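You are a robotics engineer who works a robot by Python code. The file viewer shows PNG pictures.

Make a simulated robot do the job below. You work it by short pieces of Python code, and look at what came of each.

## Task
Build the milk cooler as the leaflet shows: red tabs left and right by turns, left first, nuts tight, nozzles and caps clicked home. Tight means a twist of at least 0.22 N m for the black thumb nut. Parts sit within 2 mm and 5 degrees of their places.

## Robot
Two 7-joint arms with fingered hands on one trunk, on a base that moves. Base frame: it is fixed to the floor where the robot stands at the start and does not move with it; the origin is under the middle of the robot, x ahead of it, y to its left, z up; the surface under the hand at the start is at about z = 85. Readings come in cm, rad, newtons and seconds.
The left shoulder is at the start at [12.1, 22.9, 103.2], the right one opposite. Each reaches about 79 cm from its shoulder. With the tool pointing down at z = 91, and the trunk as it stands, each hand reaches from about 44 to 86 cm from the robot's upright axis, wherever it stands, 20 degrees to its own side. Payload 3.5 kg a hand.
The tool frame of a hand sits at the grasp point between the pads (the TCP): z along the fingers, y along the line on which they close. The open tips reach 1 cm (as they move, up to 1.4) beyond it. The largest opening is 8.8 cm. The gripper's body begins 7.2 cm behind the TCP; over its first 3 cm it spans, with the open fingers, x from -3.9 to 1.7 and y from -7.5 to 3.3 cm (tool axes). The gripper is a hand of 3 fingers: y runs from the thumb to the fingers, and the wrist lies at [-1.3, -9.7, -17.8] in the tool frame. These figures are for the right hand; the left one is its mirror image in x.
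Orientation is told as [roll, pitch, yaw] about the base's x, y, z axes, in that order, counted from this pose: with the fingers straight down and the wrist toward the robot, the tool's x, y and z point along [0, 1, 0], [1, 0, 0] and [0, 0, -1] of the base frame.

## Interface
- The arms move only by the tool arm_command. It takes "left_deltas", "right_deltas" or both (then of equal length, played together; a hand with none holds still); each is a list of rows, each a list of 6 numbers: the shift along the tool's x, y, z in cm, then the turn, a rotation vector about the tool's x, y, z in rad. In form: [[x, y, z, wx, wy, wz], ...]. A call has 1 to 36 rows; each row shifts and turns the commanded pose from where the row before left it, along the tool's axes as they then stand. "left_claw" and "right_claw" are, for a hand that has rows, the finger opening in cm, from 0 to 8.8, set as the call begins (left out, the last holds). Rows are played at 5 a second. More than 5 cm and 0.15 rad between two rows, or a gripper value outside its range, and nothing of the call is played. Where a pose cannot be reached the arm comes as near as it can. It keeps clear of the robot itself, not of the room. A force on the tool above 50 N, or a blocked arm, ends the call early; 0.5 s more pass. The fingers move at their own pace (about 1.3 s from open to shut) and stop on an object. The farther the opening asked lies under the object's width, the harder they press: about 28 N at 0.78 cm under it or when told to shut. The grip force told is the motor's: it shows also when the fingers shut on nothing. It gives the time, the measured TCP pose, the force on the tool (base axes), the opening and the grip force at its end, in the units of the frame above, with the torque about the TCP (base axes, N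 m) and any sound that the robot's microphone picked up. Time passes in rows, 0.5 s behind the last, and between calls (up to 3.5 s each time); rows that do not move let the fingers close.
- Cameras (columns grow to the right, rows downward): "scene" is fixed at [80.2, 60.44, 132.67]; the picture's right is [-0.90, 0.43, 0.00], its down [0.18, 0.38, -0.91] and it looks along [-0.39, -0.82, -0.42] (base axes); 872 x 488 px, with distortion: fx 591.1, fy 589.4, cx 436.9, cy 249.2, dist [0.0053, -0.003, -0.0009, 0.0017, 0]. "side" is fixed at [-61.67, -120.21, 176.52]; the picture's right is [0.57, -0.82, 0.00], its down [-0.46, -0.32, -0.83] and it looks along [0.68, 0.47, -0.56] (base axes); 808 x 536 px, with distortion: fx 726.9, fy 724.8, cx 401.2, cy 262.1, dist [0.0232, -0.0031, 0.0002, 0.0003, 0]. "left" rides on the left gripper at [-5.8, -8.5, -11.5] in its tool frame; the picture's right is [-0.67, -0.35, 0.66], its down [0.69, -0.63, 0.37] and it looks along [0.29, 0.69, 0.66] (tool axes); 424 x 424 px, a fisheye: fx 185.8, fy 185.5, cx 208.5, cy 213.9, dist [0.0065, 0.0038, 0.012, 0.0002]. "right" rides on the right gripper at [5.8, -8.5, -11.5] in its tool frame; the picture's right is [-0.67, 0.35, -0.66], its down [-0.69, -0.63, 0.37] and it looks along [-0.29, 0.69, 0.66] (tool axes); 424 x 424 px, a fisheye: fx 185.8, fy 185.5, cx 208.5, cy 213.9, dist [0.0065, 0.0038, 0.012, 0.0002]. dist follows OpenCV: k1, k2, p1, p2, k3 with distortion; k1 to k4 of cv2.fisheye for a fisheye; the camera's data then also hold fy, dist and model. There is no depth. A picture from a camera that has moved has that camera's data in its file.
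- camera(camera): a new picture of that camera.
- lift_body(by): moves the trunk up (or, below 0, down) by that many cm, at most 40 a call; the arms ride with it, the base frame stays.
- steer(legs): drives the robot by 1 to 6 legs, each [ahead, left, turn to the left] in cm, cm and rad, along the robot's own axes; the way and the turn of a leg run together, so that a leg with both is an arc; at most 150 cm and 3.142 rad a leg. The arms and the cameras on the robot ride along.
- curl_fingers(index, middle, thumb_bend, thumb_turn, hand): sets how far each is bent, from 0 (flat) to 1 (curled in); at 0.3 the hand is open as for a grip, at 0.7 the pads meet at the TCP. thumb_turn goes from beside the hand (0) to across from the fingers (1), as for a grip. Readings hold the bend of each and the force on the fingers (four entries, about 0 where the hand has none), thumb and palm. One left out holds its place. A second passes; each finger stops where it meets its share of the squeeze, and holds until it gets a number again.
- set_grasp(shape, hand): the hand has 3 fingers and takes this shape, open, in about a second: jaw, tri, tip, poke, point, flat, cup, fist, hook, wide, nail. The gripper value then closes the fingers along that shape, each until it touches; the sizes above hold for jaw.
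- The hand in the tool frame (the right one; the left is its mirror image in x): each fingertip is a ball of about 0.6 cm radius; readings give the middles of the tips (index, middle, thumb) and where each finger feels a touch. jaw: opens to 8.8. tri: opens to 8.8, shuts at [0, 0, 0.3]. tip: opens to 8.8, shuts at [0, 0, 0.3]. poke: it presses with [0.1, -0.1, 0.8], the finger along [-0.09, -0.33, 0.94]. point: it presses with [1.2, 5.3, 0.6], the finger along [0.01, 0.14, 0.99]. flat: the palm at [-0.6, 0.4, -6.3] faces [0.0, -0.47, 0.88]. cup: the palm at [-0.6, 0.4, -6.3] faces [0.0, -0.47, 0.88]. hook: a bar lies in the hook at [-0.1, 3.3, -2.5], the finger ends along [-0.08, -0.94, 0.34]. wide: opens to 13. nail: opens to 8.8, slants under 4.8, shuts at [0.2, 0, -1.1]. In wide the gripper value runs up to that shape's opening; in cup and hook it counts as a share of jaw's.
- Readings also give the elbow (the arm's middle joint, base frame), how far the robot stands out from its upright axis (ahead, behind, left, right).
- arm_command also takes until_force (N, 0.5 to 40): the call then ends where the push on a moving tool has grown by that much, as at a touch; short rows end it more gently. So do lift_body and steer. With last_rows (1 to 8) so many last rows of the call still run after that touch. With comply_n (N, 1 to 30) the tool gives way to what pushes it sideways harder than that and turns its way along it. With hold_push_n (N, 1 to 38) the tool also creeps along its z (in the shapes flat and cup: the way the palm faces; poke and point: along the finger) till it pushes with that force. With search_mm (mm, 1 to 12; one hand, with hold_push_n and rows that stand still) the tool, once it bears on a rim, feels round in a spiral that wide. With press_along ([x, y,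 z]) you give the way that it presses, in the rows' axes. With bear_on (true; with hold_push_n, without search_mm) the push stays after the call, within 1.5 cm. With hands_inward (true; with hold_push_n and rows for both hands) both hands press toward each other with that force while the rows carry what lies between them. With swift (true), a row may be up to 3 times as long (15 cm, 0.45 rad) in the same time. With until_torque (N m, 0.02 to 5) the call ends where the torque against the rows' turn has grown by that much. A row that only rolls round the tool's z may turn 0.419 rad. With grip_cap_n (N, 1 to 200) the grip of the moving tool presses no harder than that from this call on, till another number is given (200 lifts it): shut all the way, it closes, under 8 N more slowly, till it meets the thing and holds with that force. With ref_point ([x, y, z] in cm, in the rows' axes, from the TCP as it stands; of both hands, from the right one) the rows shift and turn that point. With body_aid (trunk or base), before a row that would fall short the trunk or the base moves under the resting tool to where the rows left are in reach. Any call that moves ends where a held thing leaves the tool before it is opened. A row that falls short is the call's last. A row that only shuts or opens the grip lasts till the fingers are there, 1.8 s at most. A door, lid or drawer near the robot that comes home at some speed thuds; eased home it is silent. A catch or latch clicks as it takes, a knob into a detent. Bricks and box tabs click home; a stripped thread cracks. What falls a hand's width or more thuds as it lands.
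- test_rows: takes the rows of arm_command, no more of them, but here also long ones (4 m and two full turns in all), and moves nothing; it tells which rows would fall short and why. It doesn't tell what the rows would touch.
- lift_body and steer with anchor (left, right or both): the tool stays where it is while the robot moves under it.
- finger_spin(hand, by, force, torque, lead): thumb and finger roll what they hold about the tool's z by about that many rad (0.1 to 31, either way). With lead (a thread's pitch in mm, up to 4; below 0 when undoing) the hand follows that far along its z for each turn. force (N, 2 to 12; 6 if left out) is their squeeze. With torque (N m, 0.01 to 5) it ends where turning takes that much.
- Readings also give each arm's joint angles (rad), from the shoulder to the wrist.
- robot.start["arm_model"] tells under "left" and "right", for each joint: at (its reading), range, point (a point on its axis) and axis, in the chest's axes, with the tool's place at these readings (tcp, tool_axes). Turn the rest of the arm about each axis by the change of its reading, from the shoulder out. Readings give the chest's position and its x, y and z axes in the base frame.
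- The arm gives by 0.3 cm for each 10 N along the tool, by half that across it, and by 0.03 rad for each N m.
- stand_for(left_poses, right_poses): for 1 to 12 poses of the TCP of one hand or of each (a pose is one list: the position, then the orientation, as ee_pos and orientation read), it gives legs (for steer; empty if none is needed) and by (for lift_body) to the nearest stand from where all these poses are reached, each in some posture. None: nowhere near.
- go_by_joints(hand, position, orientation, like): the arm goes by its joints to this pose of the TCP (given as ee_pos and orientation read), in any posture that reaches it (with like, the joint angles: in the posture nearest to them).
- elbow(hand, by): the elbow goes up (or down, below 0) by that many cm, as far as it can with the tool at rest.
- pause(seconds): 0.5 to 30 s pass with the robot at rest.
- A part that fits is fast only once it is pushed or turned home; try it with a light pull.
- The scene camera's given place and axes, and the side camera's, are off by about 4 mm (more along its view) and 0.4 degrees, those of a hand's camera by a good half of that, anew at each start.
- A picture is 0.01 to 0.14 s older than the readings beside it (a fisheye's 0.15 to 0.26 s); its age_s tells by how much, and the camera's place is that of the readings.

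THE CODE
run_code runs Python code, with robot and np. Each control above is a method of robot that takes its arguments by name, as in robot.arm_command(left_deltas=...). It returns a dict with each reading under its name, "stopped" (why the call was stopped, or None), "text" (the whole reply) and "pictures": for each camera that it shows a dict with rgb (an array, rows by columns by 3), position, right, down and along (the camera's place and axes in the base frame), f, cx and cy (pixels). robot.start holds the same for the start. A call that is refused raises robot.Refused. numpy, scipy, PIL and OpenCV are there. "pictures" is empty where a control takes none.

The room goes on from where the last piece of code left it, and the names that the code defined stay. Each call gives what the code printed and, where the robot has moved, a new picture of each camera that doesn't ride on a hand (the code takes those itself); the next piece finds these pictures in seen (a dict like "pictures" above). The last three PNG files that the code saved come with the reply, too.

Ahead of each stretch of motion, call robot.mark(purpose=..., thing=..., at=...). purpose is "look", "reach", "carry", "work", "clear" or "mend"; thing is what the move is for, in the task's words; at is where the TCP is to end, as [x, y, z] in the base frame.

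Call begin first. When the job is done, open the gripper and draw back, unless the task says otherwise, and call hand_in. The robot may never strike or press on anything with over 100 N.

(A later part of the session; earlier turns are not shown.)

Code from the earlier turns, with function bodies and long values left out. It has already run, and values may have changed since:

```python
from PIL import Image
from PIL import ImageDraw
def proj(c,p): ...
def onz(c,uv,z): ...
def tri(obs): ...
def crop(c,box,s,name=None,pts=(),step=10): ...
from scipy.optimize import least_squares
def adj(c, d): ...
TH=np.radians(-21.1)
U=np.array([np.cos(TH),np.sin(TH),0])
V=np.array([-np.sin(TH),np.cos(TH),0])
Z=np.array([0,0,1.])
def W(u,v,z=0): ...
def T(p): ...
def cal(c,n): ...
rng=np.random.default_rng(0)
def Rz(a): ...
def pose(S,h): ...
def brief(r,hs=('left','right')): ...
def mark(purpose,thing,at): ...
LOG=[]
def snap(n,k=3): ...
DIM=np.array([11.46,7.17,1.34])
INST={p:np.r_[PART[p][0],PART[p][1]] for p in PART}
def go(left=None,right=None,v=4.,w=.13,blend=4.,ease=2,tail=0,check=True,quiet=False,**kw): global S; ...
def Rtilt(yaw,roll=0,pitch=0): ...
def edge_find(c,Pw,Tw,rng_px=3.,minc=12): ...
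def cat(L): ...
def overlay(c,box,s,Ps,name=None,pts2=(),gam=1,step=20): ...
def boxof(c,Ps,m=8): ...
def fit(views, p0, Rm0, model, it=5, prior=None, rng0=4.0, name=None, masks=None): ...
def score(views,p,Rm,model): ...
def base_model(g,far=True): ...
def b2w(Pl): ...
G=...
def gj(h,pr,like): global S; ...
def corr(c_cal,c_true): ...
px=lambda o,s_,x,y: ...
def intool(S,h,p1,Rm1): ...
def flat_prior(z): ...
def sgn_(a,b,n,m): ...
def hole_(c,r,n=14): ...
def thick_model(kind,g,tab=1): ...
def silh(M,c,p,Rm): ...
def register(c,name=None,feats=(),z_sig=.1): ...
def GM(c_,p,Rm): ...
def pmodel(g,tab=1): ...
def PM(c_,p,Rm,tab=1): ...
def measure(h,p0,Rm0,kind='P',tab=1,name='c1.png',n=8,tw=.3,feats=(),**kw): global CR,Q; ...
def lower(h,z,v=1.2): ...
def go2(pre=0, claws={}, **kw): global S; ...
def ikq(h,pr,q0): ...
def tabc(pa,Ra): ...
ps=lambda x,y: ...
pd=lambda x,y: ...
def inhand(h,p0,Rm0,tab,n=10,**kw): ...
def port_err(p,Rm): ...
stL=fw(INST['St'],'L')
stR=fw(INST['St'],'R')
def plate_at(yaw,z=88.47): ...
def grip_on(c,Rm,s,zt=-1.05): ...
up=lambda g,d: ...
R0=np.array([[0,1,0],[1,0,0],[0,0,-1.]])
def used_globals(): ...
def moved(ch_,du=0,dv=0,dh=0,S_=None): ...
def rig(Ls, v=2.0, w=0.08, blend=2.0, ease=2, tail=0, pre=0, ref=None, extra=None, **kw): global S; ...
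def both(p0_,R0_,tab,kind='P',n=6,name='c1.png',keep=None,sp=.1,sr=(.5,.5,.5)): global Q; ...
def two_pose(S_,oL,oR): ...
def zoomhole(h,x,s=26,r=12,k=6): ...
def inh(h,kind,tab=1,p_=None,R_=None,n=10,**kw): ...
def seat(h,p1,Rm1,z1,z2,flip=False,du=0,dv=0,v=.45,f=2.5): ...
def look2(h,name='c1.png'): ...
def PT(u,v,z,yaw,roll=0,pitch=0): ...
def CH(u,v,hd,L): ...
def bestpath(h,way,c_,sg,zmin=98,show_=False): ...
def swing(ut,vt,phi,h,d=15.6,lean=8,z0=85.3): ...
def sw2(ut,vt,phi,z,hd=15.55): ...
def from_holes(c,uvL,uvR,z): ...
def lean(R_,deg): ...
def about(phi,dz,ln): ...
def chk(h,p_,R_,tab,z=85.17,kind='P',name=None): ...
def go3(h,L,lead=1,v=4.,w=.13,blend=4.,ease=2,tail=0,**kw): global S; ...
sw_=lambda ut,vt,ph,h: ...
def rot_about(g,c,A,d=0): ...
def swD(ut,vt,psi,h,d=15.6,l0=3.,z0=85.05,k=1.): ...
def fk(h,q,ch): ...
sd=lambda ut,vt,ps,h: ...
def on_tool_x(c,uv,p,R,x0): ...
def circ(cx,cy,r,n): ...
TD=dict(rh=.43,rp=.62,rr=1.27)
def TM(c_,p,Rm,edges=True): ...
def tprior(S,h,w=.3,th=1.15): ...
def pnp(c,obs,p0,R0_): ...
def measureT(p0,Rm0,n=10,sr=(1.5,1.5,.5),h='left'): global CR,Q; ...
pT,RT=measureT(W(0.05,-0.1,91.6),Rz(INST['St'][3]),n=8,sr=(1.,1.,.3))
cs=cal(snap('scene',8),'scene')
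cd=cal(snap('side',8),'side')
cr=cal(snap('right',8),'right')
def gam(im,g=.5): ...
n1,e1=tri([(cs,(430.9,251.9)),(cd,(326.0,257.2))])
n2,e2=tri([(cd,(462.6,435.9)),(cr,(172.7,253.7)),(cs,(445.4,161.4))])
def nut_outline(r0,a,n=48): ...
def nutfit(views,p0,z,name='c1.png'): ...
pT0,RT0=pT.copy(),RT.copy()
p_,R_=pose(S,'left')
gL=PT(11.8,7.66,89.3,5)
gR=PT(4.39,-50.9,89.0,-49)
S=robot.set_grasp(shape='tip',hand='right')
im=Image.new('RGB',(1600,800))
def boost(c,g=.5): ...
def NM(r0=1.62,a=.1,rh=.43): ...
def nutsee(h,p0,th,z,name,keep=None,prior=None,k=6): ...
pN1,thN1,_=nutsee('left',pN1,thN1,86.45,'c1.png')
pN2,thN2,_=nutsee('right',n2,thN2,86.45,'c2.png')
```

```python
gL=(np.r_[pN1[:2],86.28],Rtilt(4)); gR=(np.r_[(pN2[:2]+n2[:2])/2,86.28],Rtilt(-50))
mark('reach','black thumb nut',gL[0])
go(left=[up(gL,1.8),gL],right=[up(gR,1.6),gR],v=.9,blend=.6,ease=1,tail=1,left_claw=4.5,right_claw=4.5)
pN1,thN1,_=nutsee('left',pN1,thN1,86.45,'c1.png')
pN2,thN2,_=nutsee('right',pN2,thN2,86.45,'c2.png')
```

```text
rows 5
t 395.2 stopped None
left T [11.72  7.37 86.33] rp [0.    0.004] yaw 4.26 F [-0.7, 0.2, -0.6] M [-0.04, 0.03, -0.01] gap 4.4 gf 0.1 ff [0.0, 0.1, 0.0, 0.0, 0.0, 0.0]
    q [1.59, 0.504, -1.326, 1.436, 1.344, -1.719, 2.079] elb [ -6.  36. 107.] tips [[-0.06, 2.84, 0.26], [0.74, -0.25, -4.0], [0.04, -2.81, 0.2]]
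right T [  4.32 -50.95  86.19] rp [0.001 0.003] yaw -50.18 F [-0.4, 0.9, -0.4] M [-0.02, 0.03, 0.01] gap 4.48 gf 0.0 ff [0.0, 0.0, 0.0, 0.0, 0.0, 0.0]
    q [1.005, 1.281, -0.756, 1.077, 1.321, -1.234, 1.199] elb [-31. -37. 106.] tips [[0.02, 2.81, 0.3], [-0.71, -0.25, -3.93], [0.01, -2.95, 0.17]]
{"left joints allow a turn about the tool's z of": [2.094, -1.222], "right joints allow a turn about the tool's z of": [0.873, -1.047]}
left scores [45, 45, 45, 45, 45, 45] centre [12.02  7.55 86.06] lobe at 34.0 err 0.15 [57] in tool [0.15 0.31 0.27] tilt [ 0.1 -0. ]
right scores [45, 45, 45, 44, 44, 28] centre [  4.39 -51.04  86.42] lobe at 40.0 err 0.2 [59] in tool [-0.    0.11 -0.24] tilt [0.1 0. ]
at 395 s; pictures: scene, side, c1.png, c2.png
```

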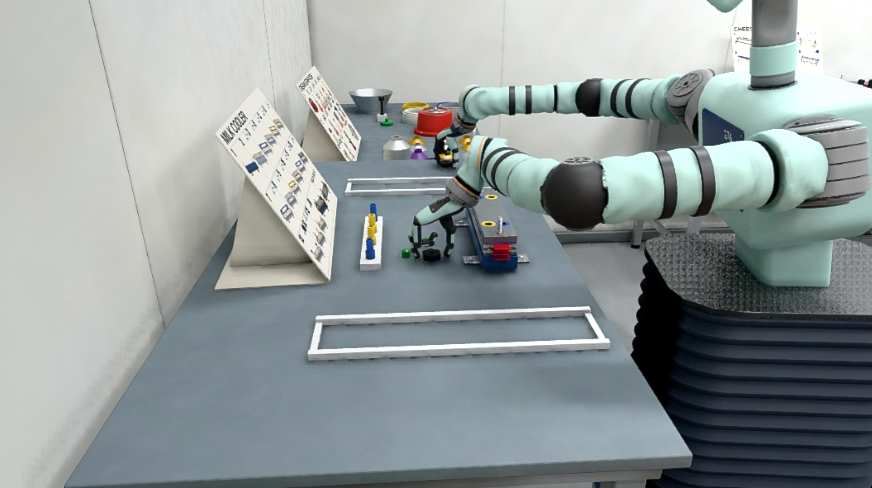

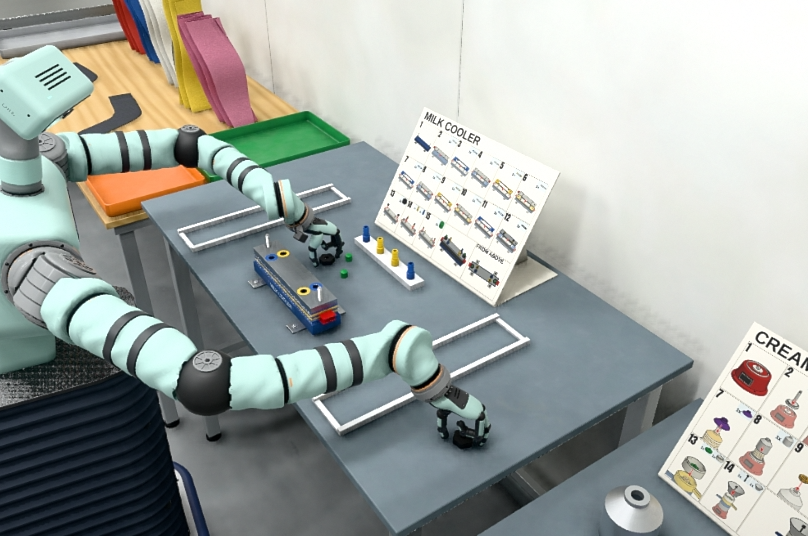

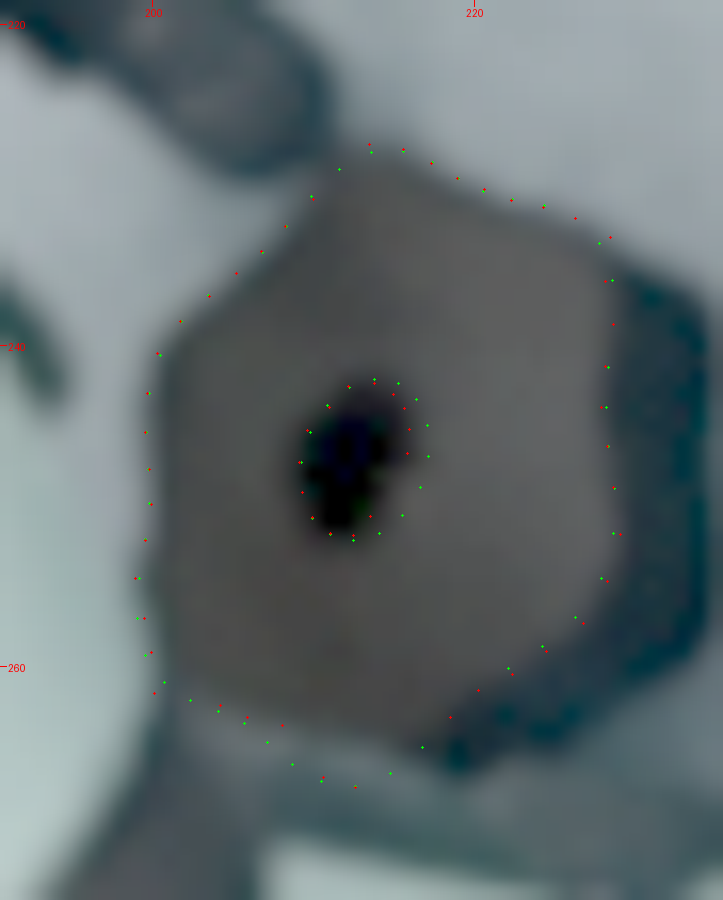

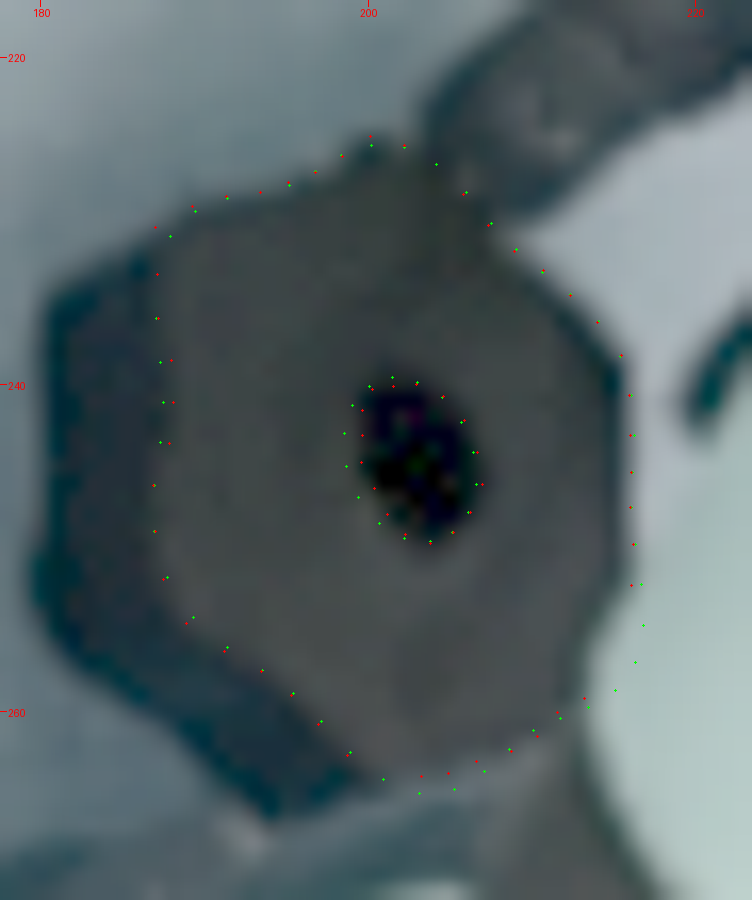

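```python
S=robot.arm_command(left_deltas=[[0.]*6],right_deltas=[[0.]*6],left_claw=2.2,right_claw=2.2,grip_cap_n=12); LOG.append(S); brief(S)
```

```text
t 396.5 stopped None
left T [11.69  7.4  86.25] rp [-0.001  0.002] yaw 4.26 F [-0.6, 0.2, 0.1] M [-0.01, -0.01, 0.0] gap 3.01 gf 12.0 ff [10.0, 0.0, 0.1, 0.2, 10.0, 0.1]
    q [1.59, 0.504, -1.326, 1.435, 1.342, -1.717, 2.077] elb [ -6.  36. 108.] tips [[-0.07, 1.98, 0.29], [0.72, -0.32, -4.6], [-0.01, -2.15, 0.23]]
right T [  4.33 -50.95  86.2 ] rp [0.001 0.003] yaw -50.18 F [-0.5, -0.2, -0.7] M [-0.01, 0.0, -0.01] gap 3.05 gf 11.5 ff [10.4, 0.1, 0.1, 0.0, 10.4, 0.0]
    q [1.005, 1.281, -0.756, 1.077, 1.321, -1.234, 1.199] elb [-31. -37. 106.] tips [[0.02, 1.92, 0.34], [-0.73, -0.29, -4.53], [0.01, -2.18, 0.25]]
{'left_mean force': [0.02, -0.01, 0.22], 'left_touch': [[-0.05, 1.72, 0.31], None, [0.02, -1.68, 0.18]], 'right_mean force': [-0.14, 0.1, 0.01], 'right_touch': [[0.13, 1.73, 0.24], None, [-0.07, -1.8, 0.15]], "left joints allow a turn about the tool's z of": [2.094, -1.222], "right joints allow a turn about the tool's z of": [0.873, -1.047]}
at 397 s; pictures: scene, side
```

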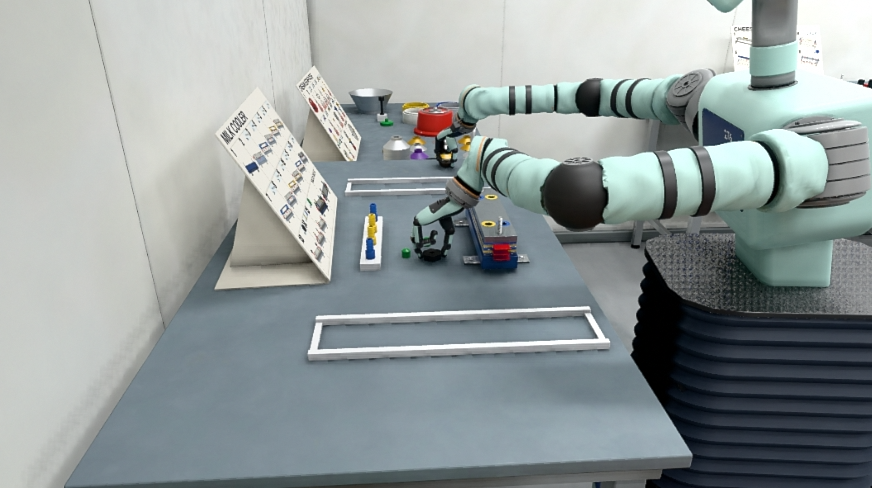

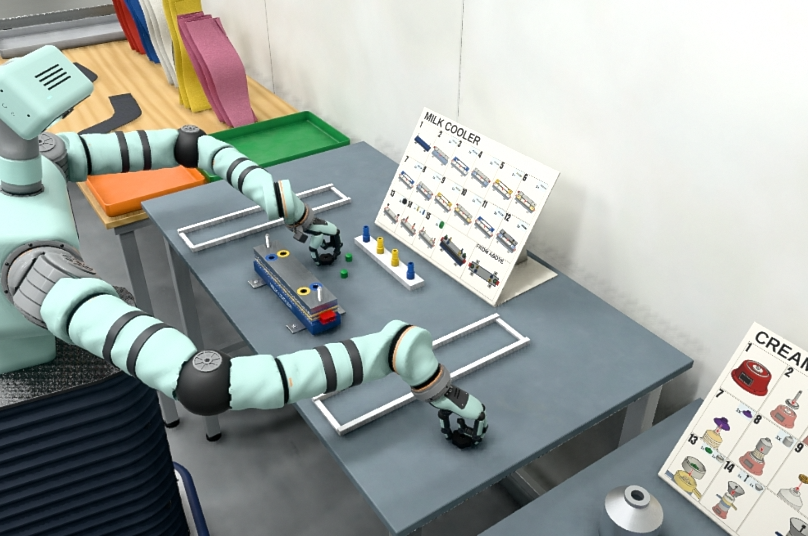

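```python
pl,Rl=pose(S,'left'); pr,Rr=pose(S,'right')
gL=(np.r_[stL[:2],96.8],Rtilt(0)); gR=(np.r_[stR[:2],96.8],Rtilt(0))
mark('carry','black thumb nut',gL[0])
go(left=[(pl+7*Z,Rl),(W(8,9,98),gL[1]),gL],right=[(pr+5*Z,Rr),PT(1.5,-25,98.5,-15),gR],v=4.5,w=.13,blend=3,ease=2,tail=2)
im=Image.new('RGB',(1600,800))
for i,h in enumerate(('left','right')): im.paste(Image.fromarray(snap(h)['rgb']).resize((800,800),Image.BICUBIC),(800*i,0))
im.save('b.png')
c=snap('scene',6); gam(crop(c,(455,150,535,240),10,None,step=10),.7).save('a.png')
```

```text
rows 13
t 400.0 stopped None
left T [ 0.03 11.56 96.78] rp [0.006 0.001] yaw -0.21 F [0.1, -0.4, -1.0] M [0.01, 0.0, 0.02] gap 2.9 gf 11.7 ff [9.9, 0.0, 0.0, 0.1, 9.9, 0.0]
    q [1.817, 0.773, -1.325, 2.04, 1.758, -2.018, 2.459] elb [ -7.  42. 117.] tips [[-0.06, 1.99, 0.29], [0.75, -0.27, -4.93], [-0.01, -2.15, 0.23]]
right T [  0.11 -11.51  96.64] rp [-0.006  0.002] yaw -0.16 F [0.3, -0.6, -0.1] M [0.02, 0.0, -0.02] gap 2.91 gf 12.0 ff [10.4, 0.0, 0.0, 0.0, 10.4, 0.1]
    q [1.265, 1.232, -0.81, 2.135, 1.587, -1.693, 1.541] elb [-27. -35. 110.] tips [[0.02, 1.92, 0.34], [-0.71, -0.14, -4.93], [0.12, -2.25, 0.24]]
{'left_mean force': [-0.1, -0.07, -0.21], 'left_touch': [[0.0, 1.61, 0.33], None, [0.12, -1.76, 0.16]], 'right_mean force': [0.05, 0.11, -0.32], 'right_touch': [[0.11, 1.7, 0.32], None, [-0.05, -1.84, 0.18]], "left joints allow a turn about the tool's z of": [2.618, -1.222], "right joints allow a turn about the tool's z of": [1.047, -2.094]}
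at 400 s; pictures: scene, side, b.png, a.png
```

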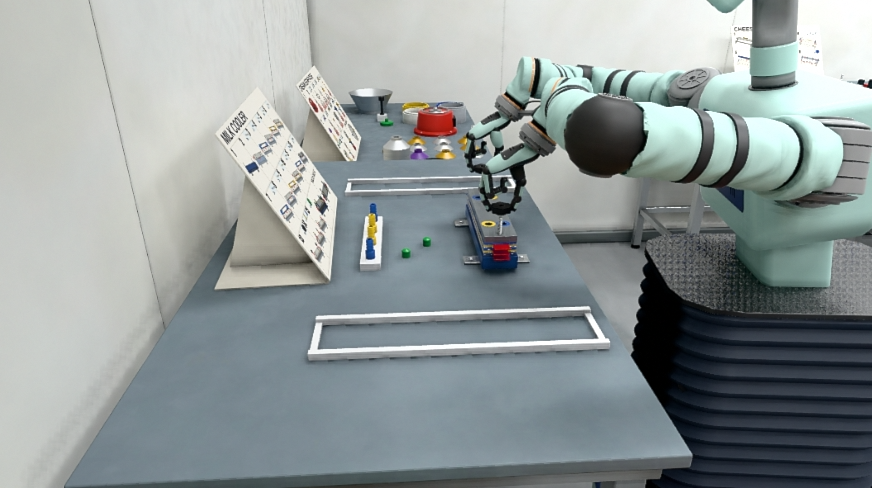

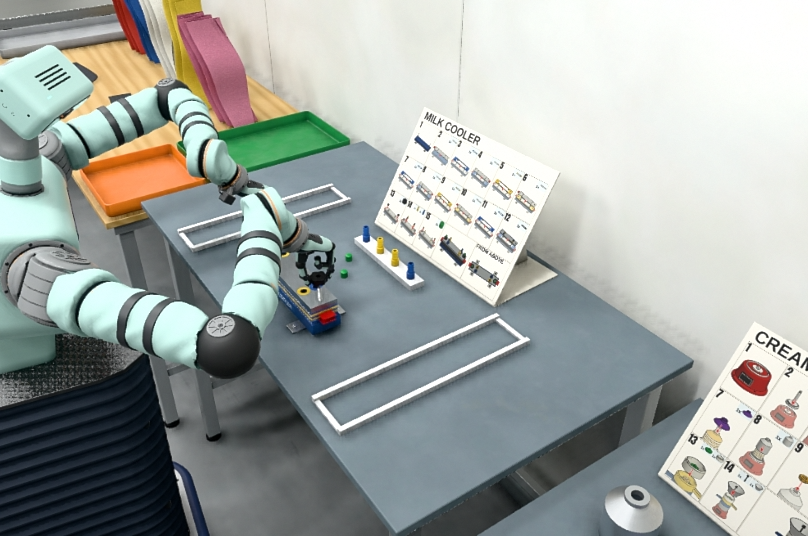

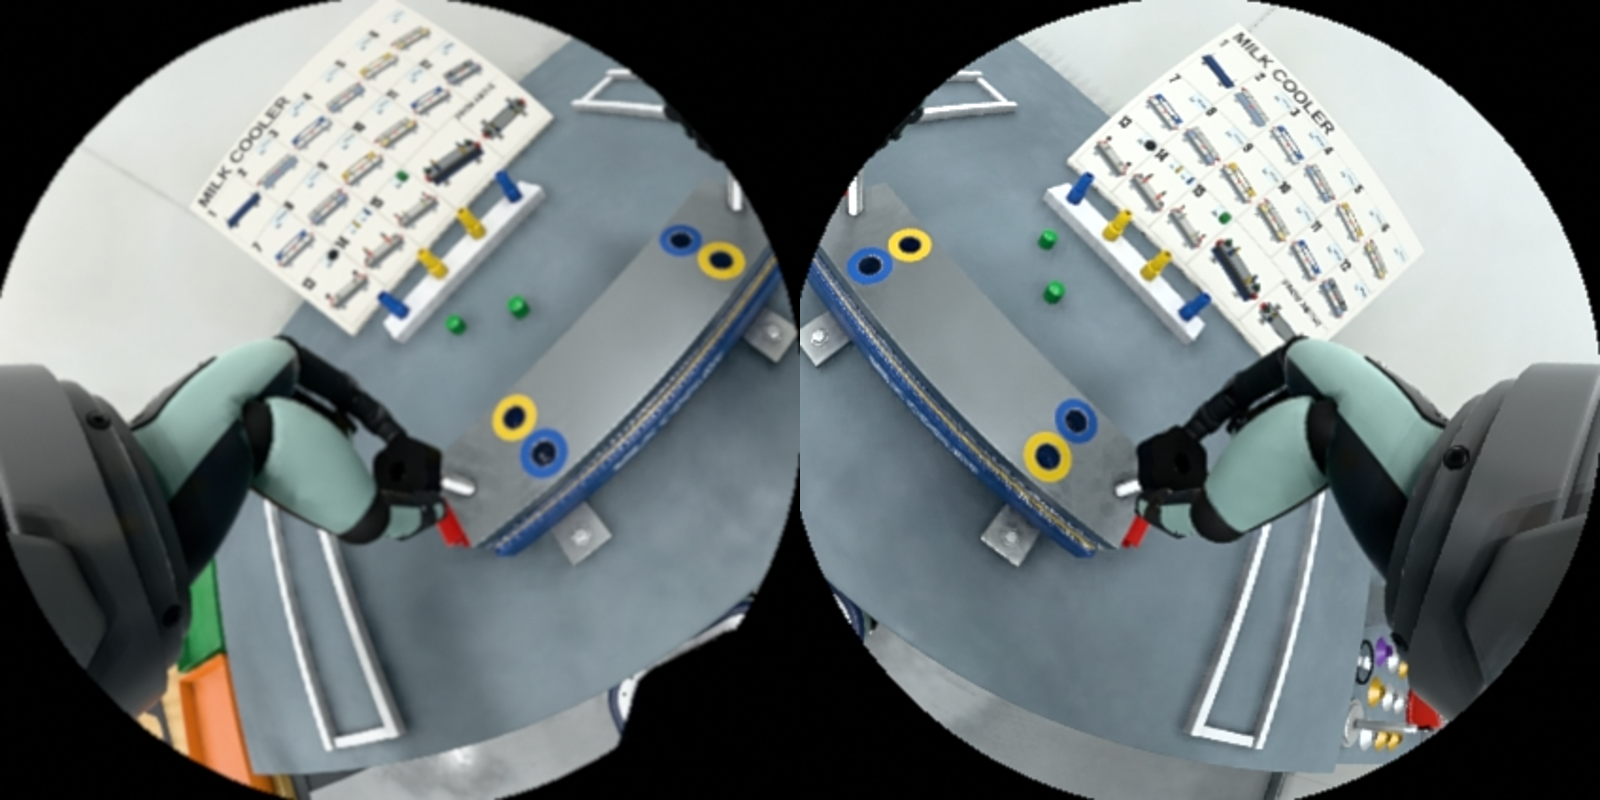

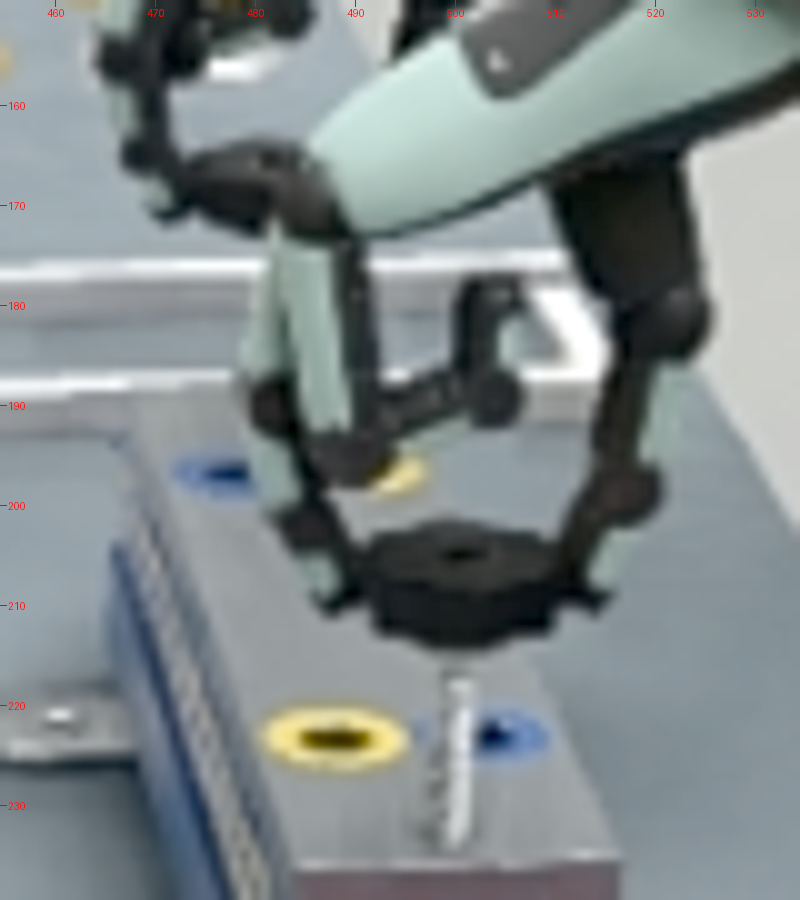

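```python
def regT(c,skip=(),name=None,base=True):
    # camera pose refined on the top plate's rings (skip: (k,s) ports already filled) and the base's edges
    Ps,Ts=[],[]
    for s in (1,-1):
        for k in (1,-1):
            for r_,n in ((TD['rr'],28),)+(() if (k,s) in skip else ((TD['rp'],14),)):
                a,b=circ(k*DIM[2],s*DIM[1],r_,n); keep=np.abs(a[:,0])>.35; Ps.append(a[keep]); Ts.append(b[keep])
    Pw=pT0+np.concatenate(Ps)@RT0.T; Tw=np.concatenate(Ts)@RT0.T; wt=np.ones(len(Pw))/.35
    if base:
        Pl,Tl=base_model(G,False); Pw=np.r_[Pw,b2w(Pl[:48])]; Tw=np.r_[Tw,Tl[:48]@Rz(INST['St'][3]).T]; wt=np.r_[wt,np.ones(48)/.7]
    d=np.zeros(6)
    for it in range(5):
        e,n,ok,g=edge_find(adj(c,d),Pw,Tw,3 if it<2 else 1.5,10)
        res=lambda x:np.r_[(((proj(adj(c,x),Pw)-e)*n).sum(1)*wt)[ok],x/np.array([.1,.1,.1,.0025,.0025,.0025])]
        d=least_squares(res,d,loss='cauchy',f_scale=1.5,x_scale=[1,1,1,.03,.03,.03]).x
    a=adj(c,d); dd=a['position']-c['position']
    print('camera shift u,v,z',round(dd@U,3),round(dd@V,3),round(dd[2],3),'rot mrad',(d[3:]*1000).round(1),ok.sum())
    if name: overlay(a,tuple(np.clip(boxof(c,Pw),0,423)),4,Pw,name,e[ok],gam=.7)
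    return a
def nutmeas(h,name,zt=-0.2):
    c0=cal(snap(h,6),h); a=regT(c0); p,R=pose(S,h); d=a['position']-c0['position']
    c=boost(a); ctr=p+d+R@np.array([0,-.07,zt]); Rm=R@R0; best=[]
    pr=lambda q,M:np.r_[((q-ctr)@R[:,2])/.05,((q-ctr)@R[:,1])/.1,(M[:,2]@R[:,0])/.03,(M[:,2]@R[:,1])/.015]
    for th in range(0,60,10):
        q,M,err,m=fit([(c,1,None)],ctr,Rm@Rz(np.radians(th)),NM(),it=4,prior=pr,rng0=2.); best.append((score([(c,1,None)],q,M,NM()),q,M))
    best.sort(key=lambda b:-b[0]); q,M,err,m=fit([(c,1,None)],best[0][1],best[0][2],NM(),it=2,prior=pr,rng0=1.5,name=name)
    st=stL if h=='left' else stR; hub=q-1.45*M[:,2]
    print(h,'scores',[round(b[0]) for b in best],'top',T(q).round(2),'in tool',(R.T@(q-d-p)).round(2),'axis',(M[:,2]@np.c_[U,V]).round(3),'hub - stud',(T(hub)-T(st)).round(2),'top - stud',(T(q)-T(st)).round(2))
    return q,M,a
qL,ML,aL=nutmeas('left','c1.png'); qR,MR,aR=nutmeas('right','c2.png')
ims=[crop(a_,tuple(np.r_[proj(a_,st_-2*Z).round()-22,proj(a_,st_-2*Z).round()+22].astype(int)),16,None,pts=[st_-z_*Z for z_ in (0,1,2,3.07)],step=0) for a_,st_ in ((aL,stL),(aR,stR))]
im=Image.new('RGB',(1408,704)); im.paste(ims[0],(0,0)); im.paste(ims[1],(704,0)); im.save('a.png')
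```

```text
camera shift u,v,z -0.054 0.024 0.056 rot mrad [-0.   1.7 -0.3] 183
left scores [31, 31, 31, 31, 29, 17] top [-0.06 11.82 97.04] in tool [ 0.24 -0.03 -0.2 ] axis [0.003 0.07 ] hub - stud [-0.13  0.32  0.94] top - stud [-0.12  0.42  2.39]
camera shift u,v,z -0.008 -0.011 -0.058 rot mrad [-0.7 -0.8 -2.6] 179
right scores [39, 39, 39, 39, 19, 17] top [  0.09 -11.35  96.99] in tool [ 0.17 -0.02 -0.41] axis [ 0.027 -0.025] hub - stud [0.02 0.26 0.89] top - stud [0.06 0.23 2.34]
at 400 s; pictures: c1.png, c2.png, a.png
```

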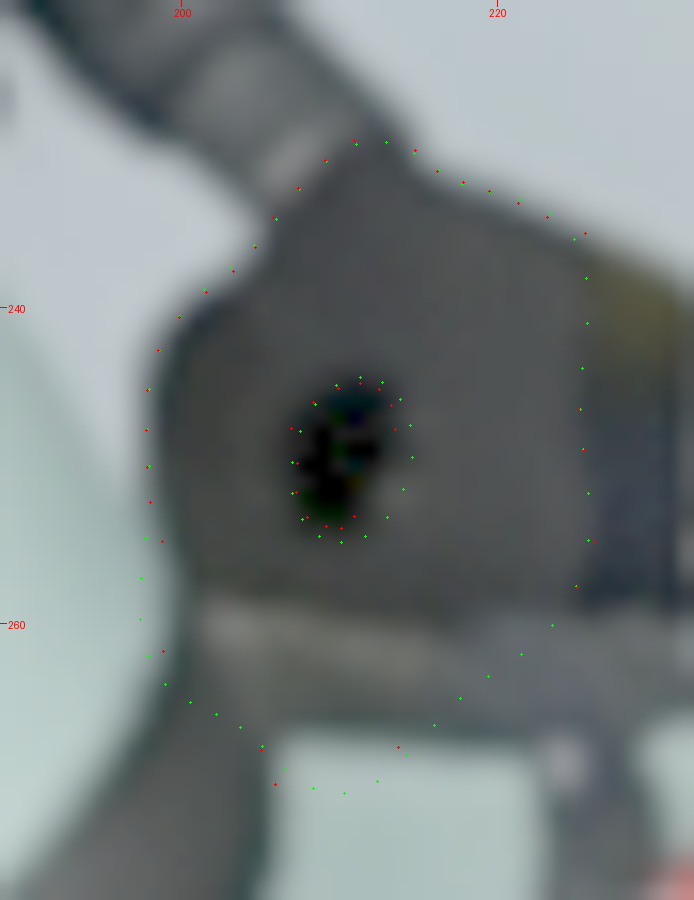

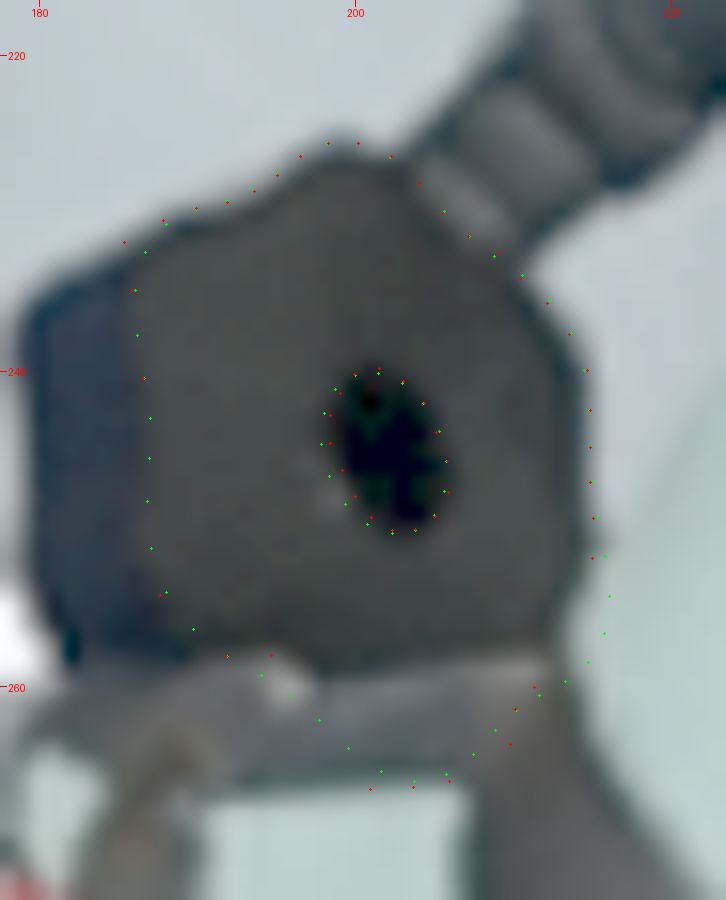

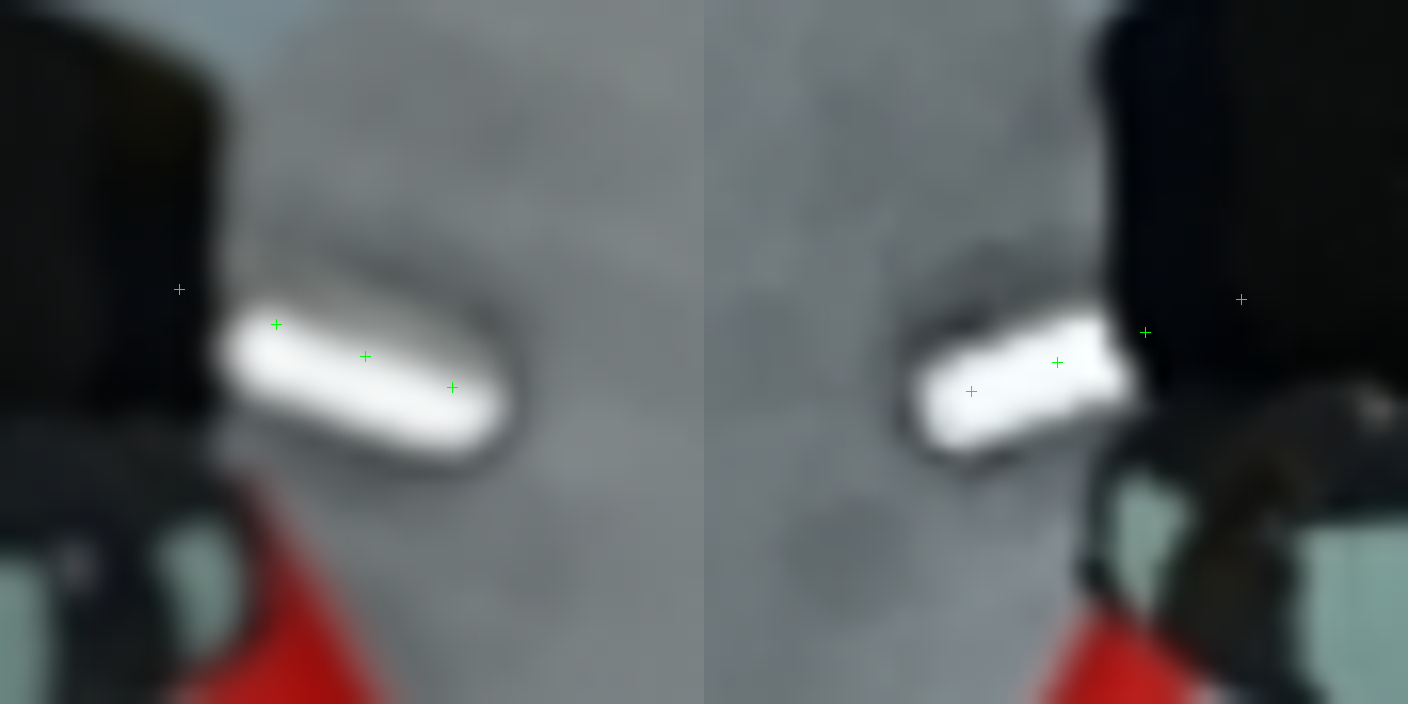

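```python
cs=regT(cal(snap('scene',8),'scene'),base=False); cd=cal(snap('side',8),'side')
def show_nut(c,q,M,s=22,r=16):
    uv=proj(c,q).round().astype(int); box=(uv[0]-r,uv[1]-r+4,uv[0]+r,uv[1]+r+4)
    im=gam(crop(c,box,s,None,step=0),.55); D_=ImageDraw.Draw(im); P=np.r_[q+NM()[0]@M.T]
    for x in proj(c,P): a,b=(x-np.array(box[:2])+.5)*s; D_.ellipse([a-1.5,b-1.5,a+1.5,b+1.5],fill='lime')
    for st_ in (stL,stR):
        for x in proj(c,np.r_[st_+circ(0,0,.375,12)[0],st_-3.07*Z+circ(0,0,.375,12)[0]]): a,b=(x-np.array(box[:2])+.5)*s; D_.ellipse([a-1.5,b-1.5,a+1.5,b+1.5],fill='red')
    return im
im=Image.new('RGB',(1408,704)); im.paste(show_nut(cs,qL,ML),(0,0)); im.paste(show_nut(cd,qR,MR),(704,0)); im.save('a.png')
```

```text
camera shift u,v,z 0.03 0.078 -0.054 rot mrad [0.3 0.1 0.1] 120
at 400 s; pictures: a.png
```

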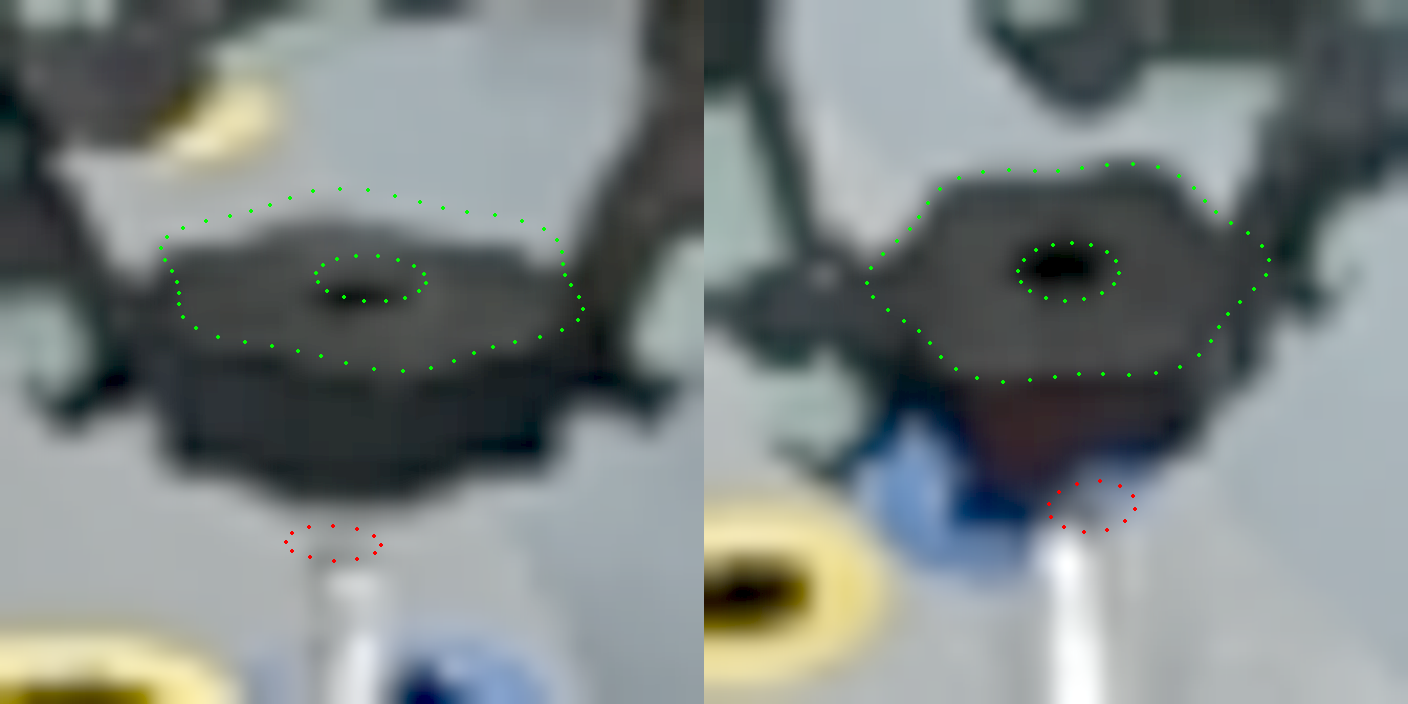

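```python
pl,Rl=pose(S,'left'); pr,Rr=pose(S,'right')
mark('carry','black thumb nut',pl-0.47*V-1.0*Z)
go(left=[(pl-0.47*V-0.45*Z,Rl)],right=[(pr-0.16*U-0.17*V-0.4*Z,Rr)],v=.4,ease=0,tail=2)
qL,ML,aL=nutmeas('left','c1.png',zt=-0.08); qR,MR,aR=nutmeas('right','c2.png')
cs=regT(cal(snap('scene',8),'scene'),base=False); cd=cal(snap('side',8),'side')
im=Image.new('RGB',(1408,704)); im.paste(show_nut(cs,qL,ML),(0,0)); im.paste(show_nut(cd,qR,MR),(704,0)); im.save('a.png')
```

```text
rows 2
t 400.8 stopped None
left T [ 0.13 11.   96.41] rp [0.006 0.001] yaw -0.21 F [0.5, 0.5, 0.1] M [-0.09, -0.02, 0.04] gap 2.9 gf 11.7 ff [9.9, 0.0, 0.0, 0.0, 9.9, 0.1]
    q [1.815, 0.754, -1.332, 2.028, 1.749, -2.016, 2.464] elb [ -7.  41. 116.] tips [[-0.06, 1.99, 0.29], [0.75, -0.27, -4.93], [-0.01, -2.15, 0.23]]
right T [ -0.08 -11.69  96.38] rp [-0.006  0.002] yaw -0.27 F [-0.2, -0.7, -0.2] M [0.01, -0.01, 0.03] gap 2.86 gf 12.1 ff [10.4, 0.0, 0.0, 0.1, 10.5, 0.0]
    q [1.25, 1.237, -0.808, 2.142, 1.574, -1.682, 1.538] elb [-27. -35. 110.] tips [[0.02, 1.92, 0.34], [-0.71, -0.14, -4.93], [-0.02, -2.21, 0.33]]
{'left_mean force': [0.02, -0.15, -0.17], 'left_touch': [[-0.02, 1.62, 0.3], None, [0.09, -1.69, 0.14]], 'right_mean force': [0.2, 0.41, -0.51], 'right_touch': [[0.04, 1.73, 0.29], None, [-0.04, -1.81, 0.28]], "left joints allow a turn about the tool's z of": [2.793, -1.222], "right joints allow a turn about the tool's z of": [1.047, -2.094]}
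camera shift u,v,z 0.037 0.097 -0.032 rot mrad [-1.2 -0.  -1.5] 184
left scores [30, 28, 25, 24, 16, 14] top [ 0.67 11.76 95.8 ] in tool [0.66 0.51 0.58] axis [0.   0.02] hub - stud [ 0.61  0.33 -0.3 ] top - stud [0.61 0.36 1.15]
camera shift u,v,z 0.091 -0.06 -0.166 rot mrad [-1.9 -0.8 -1.1] 179
right scores [42, 42, 42, 42, 42, 42] top [ -0.02 -11.58  96.45] in tool [ 0.17 -0.04 -0.23] axis [-0.003 -0.023] hub - stud [-0.05  0.03  0.34] top - stud [-0.05 -0.01  1.79]
camera shift u,v,z 0.014 0.045 -0.015 rot mrad [-0.1 -0.  -0.6] 119
at 401 s; pictures: scene, side, c1.png, c2.png, a.png
```

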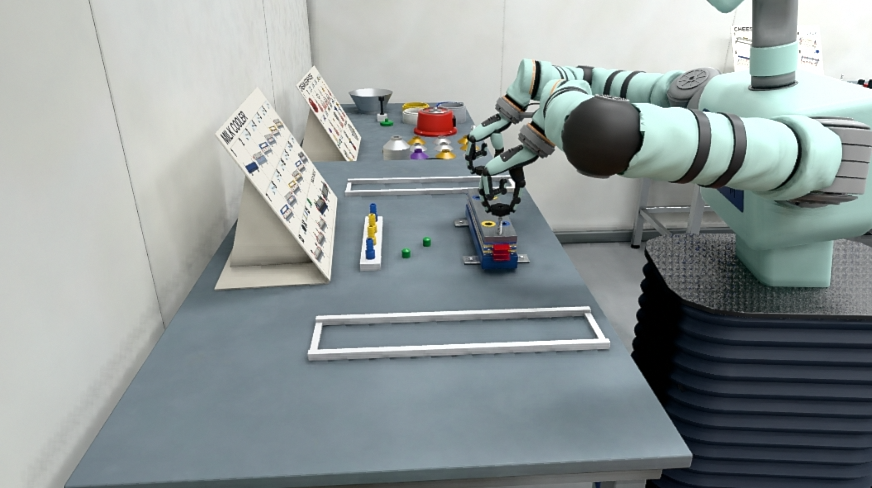

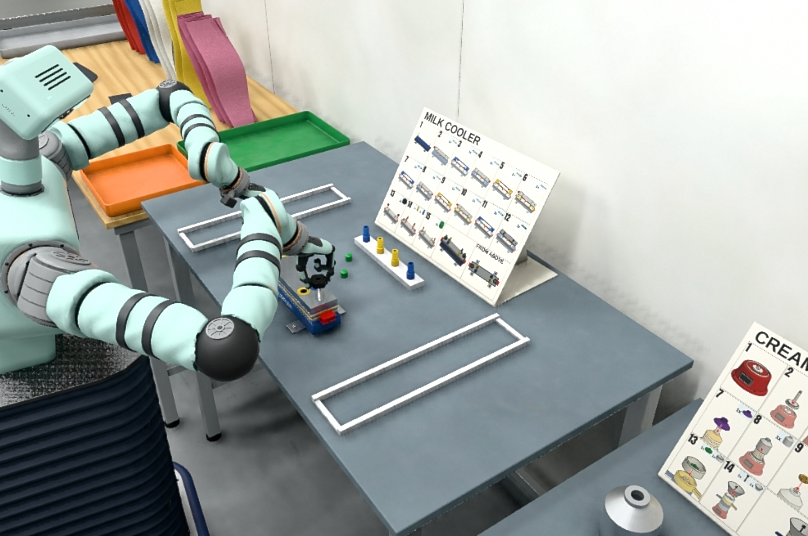

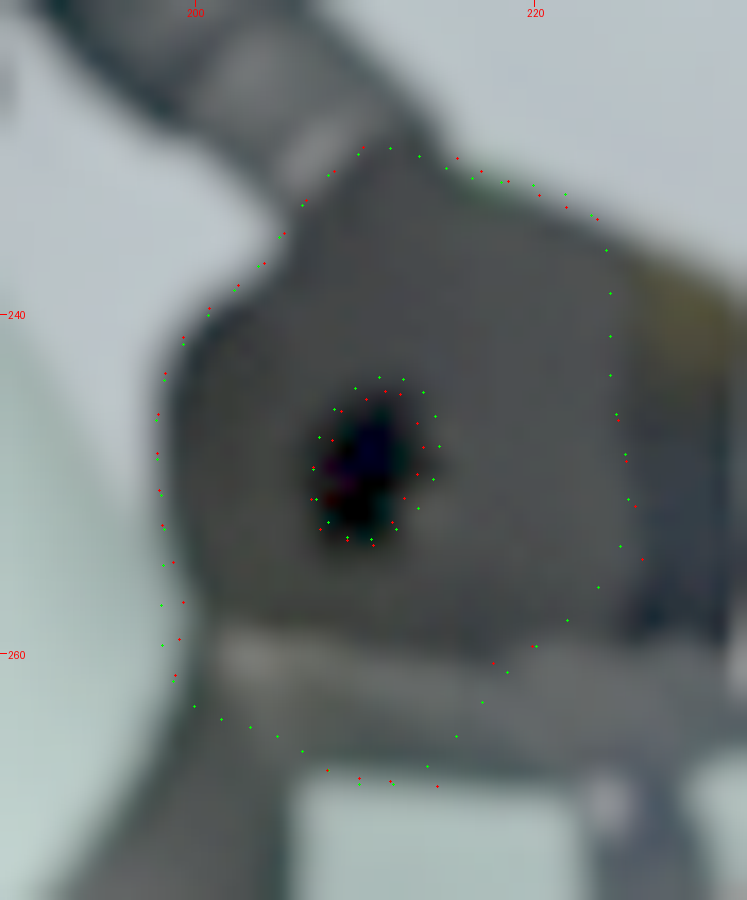

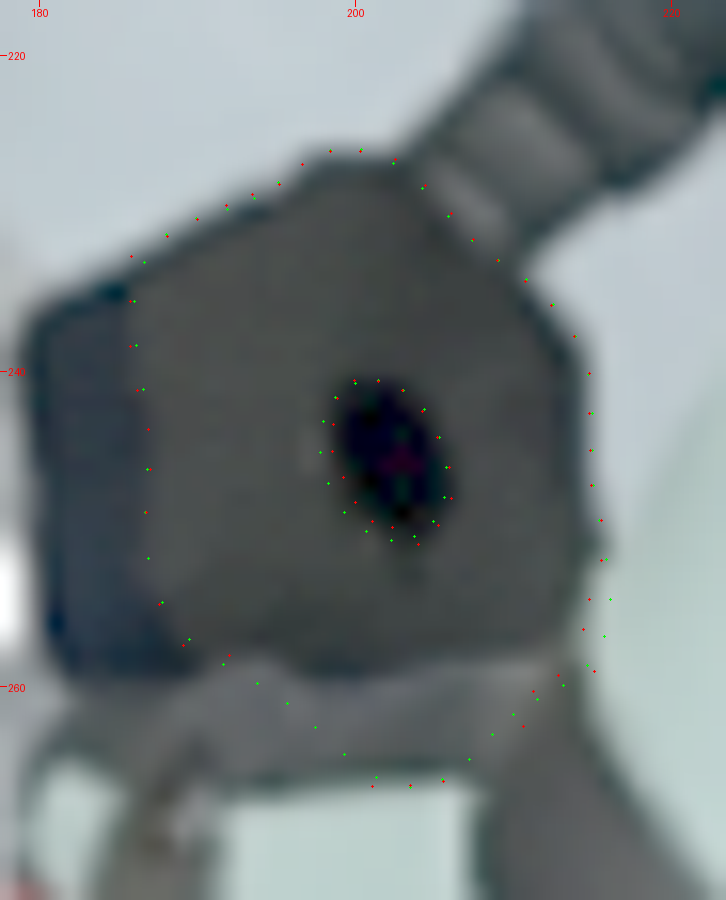

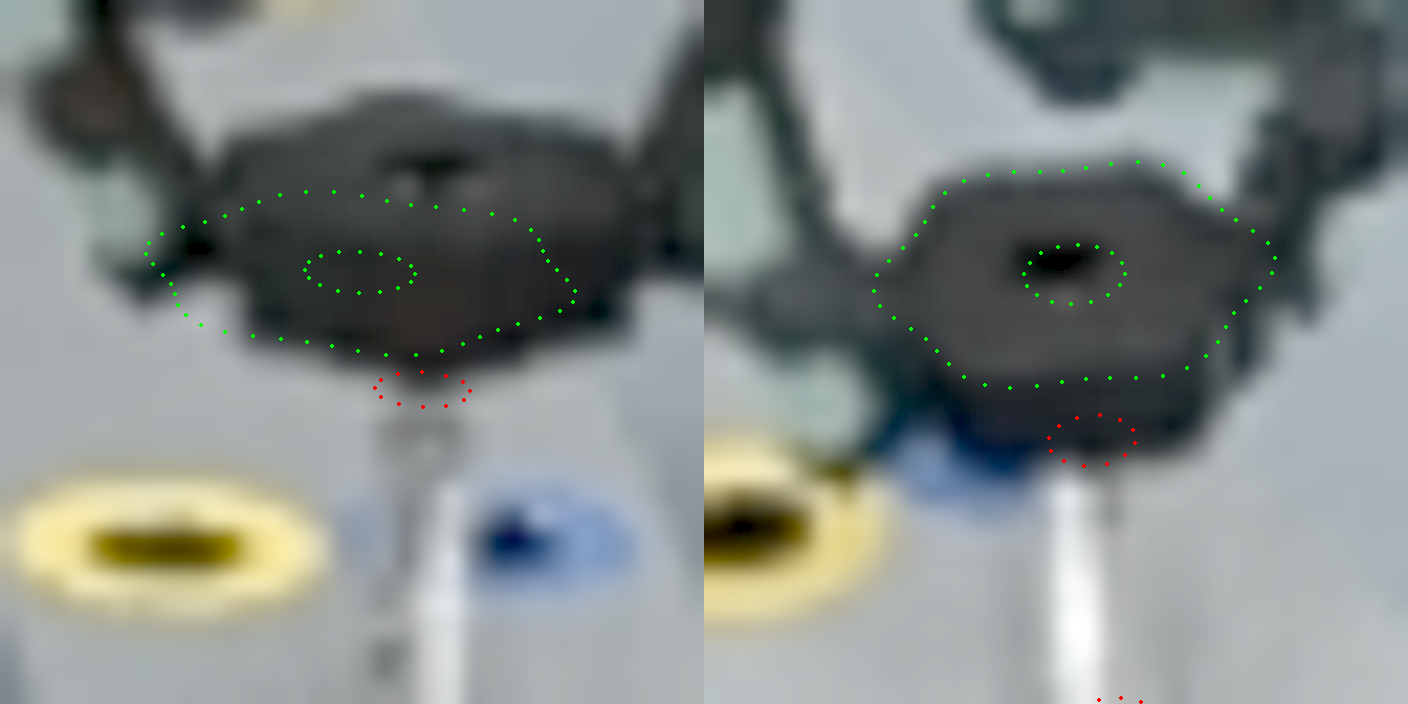

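```python
def darkc(c,uv,r=5,ry=None):
    ry=ry or r; g=c['rgb'].astype(float).mean(2); uv=np.array(uv,float)
    for i in range(4):
        yy,xx=np.mgrid[int(uv[1])-ry-2:int(uv[1])+ry+4,int(uv[0])-r-2:int(uv[0])+r+4]; D_=np.hypot((xx-uv[0])/r,(yy-uv[1])/ry); v=g[yy,xx]
        bg=np.median(v[(D_>.9)&(D_<1.25)]); w=np.clip(bg-v-.3*(bg-v[D_<1].min()),0,None)*(D_<1.05); uv=np.array([(w*xx).sum(),(w*yy).sum()])/w.sum()
    return uv
pl,Rl=pose(S,'left')
uL=darkc(aL,(210.2,249.3),5,7); us=darkc(cs,proj(cs,pl+0.1*Z+0.3*V)+[0,0],4,2); print(uL,us)
qq,e=tri([(aL,uL),(cs,us)]); print(T(qq)-T(stL),e)
uR=darkc(aR,(202.3,245.5),5,7); print(uR,[ (T(onz(aR,uR,z_))-T(stR)).round(2) for z_ in (96.35,96.45,96.55)])
cd=regT(cal(snap('side',8),'side'),base=False,name='c1.png'); ud=darkc(cd,proj(cd,qR)+[-.6,-.5],3,2); qq2,e=tri([(aR,uR),(cd,ud)]); print(T(qq2)-T(stR),e)
```

```text
[209.825 249.467] [500.131 206.119]
[0.016 0.053 1.898] [array([-0., -0.]), array([0., 0.])]
[202.26 245.61] [array([ 0.05, -0.08,  1.7 ]), array([-0.02, -0.03,  1.8 ]), array([-0.1 ,  0.02,  1.9 ])]
camera shift u,v,z -0.002 0.024 0.0 rot mrad [-0.4  0.4  0.5] 92
[-0.138  0.032  1.913] [array([-0.2,  0.2]), array([ 0.1, -0.1])]
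at 401 s; pictures: c1.png
```

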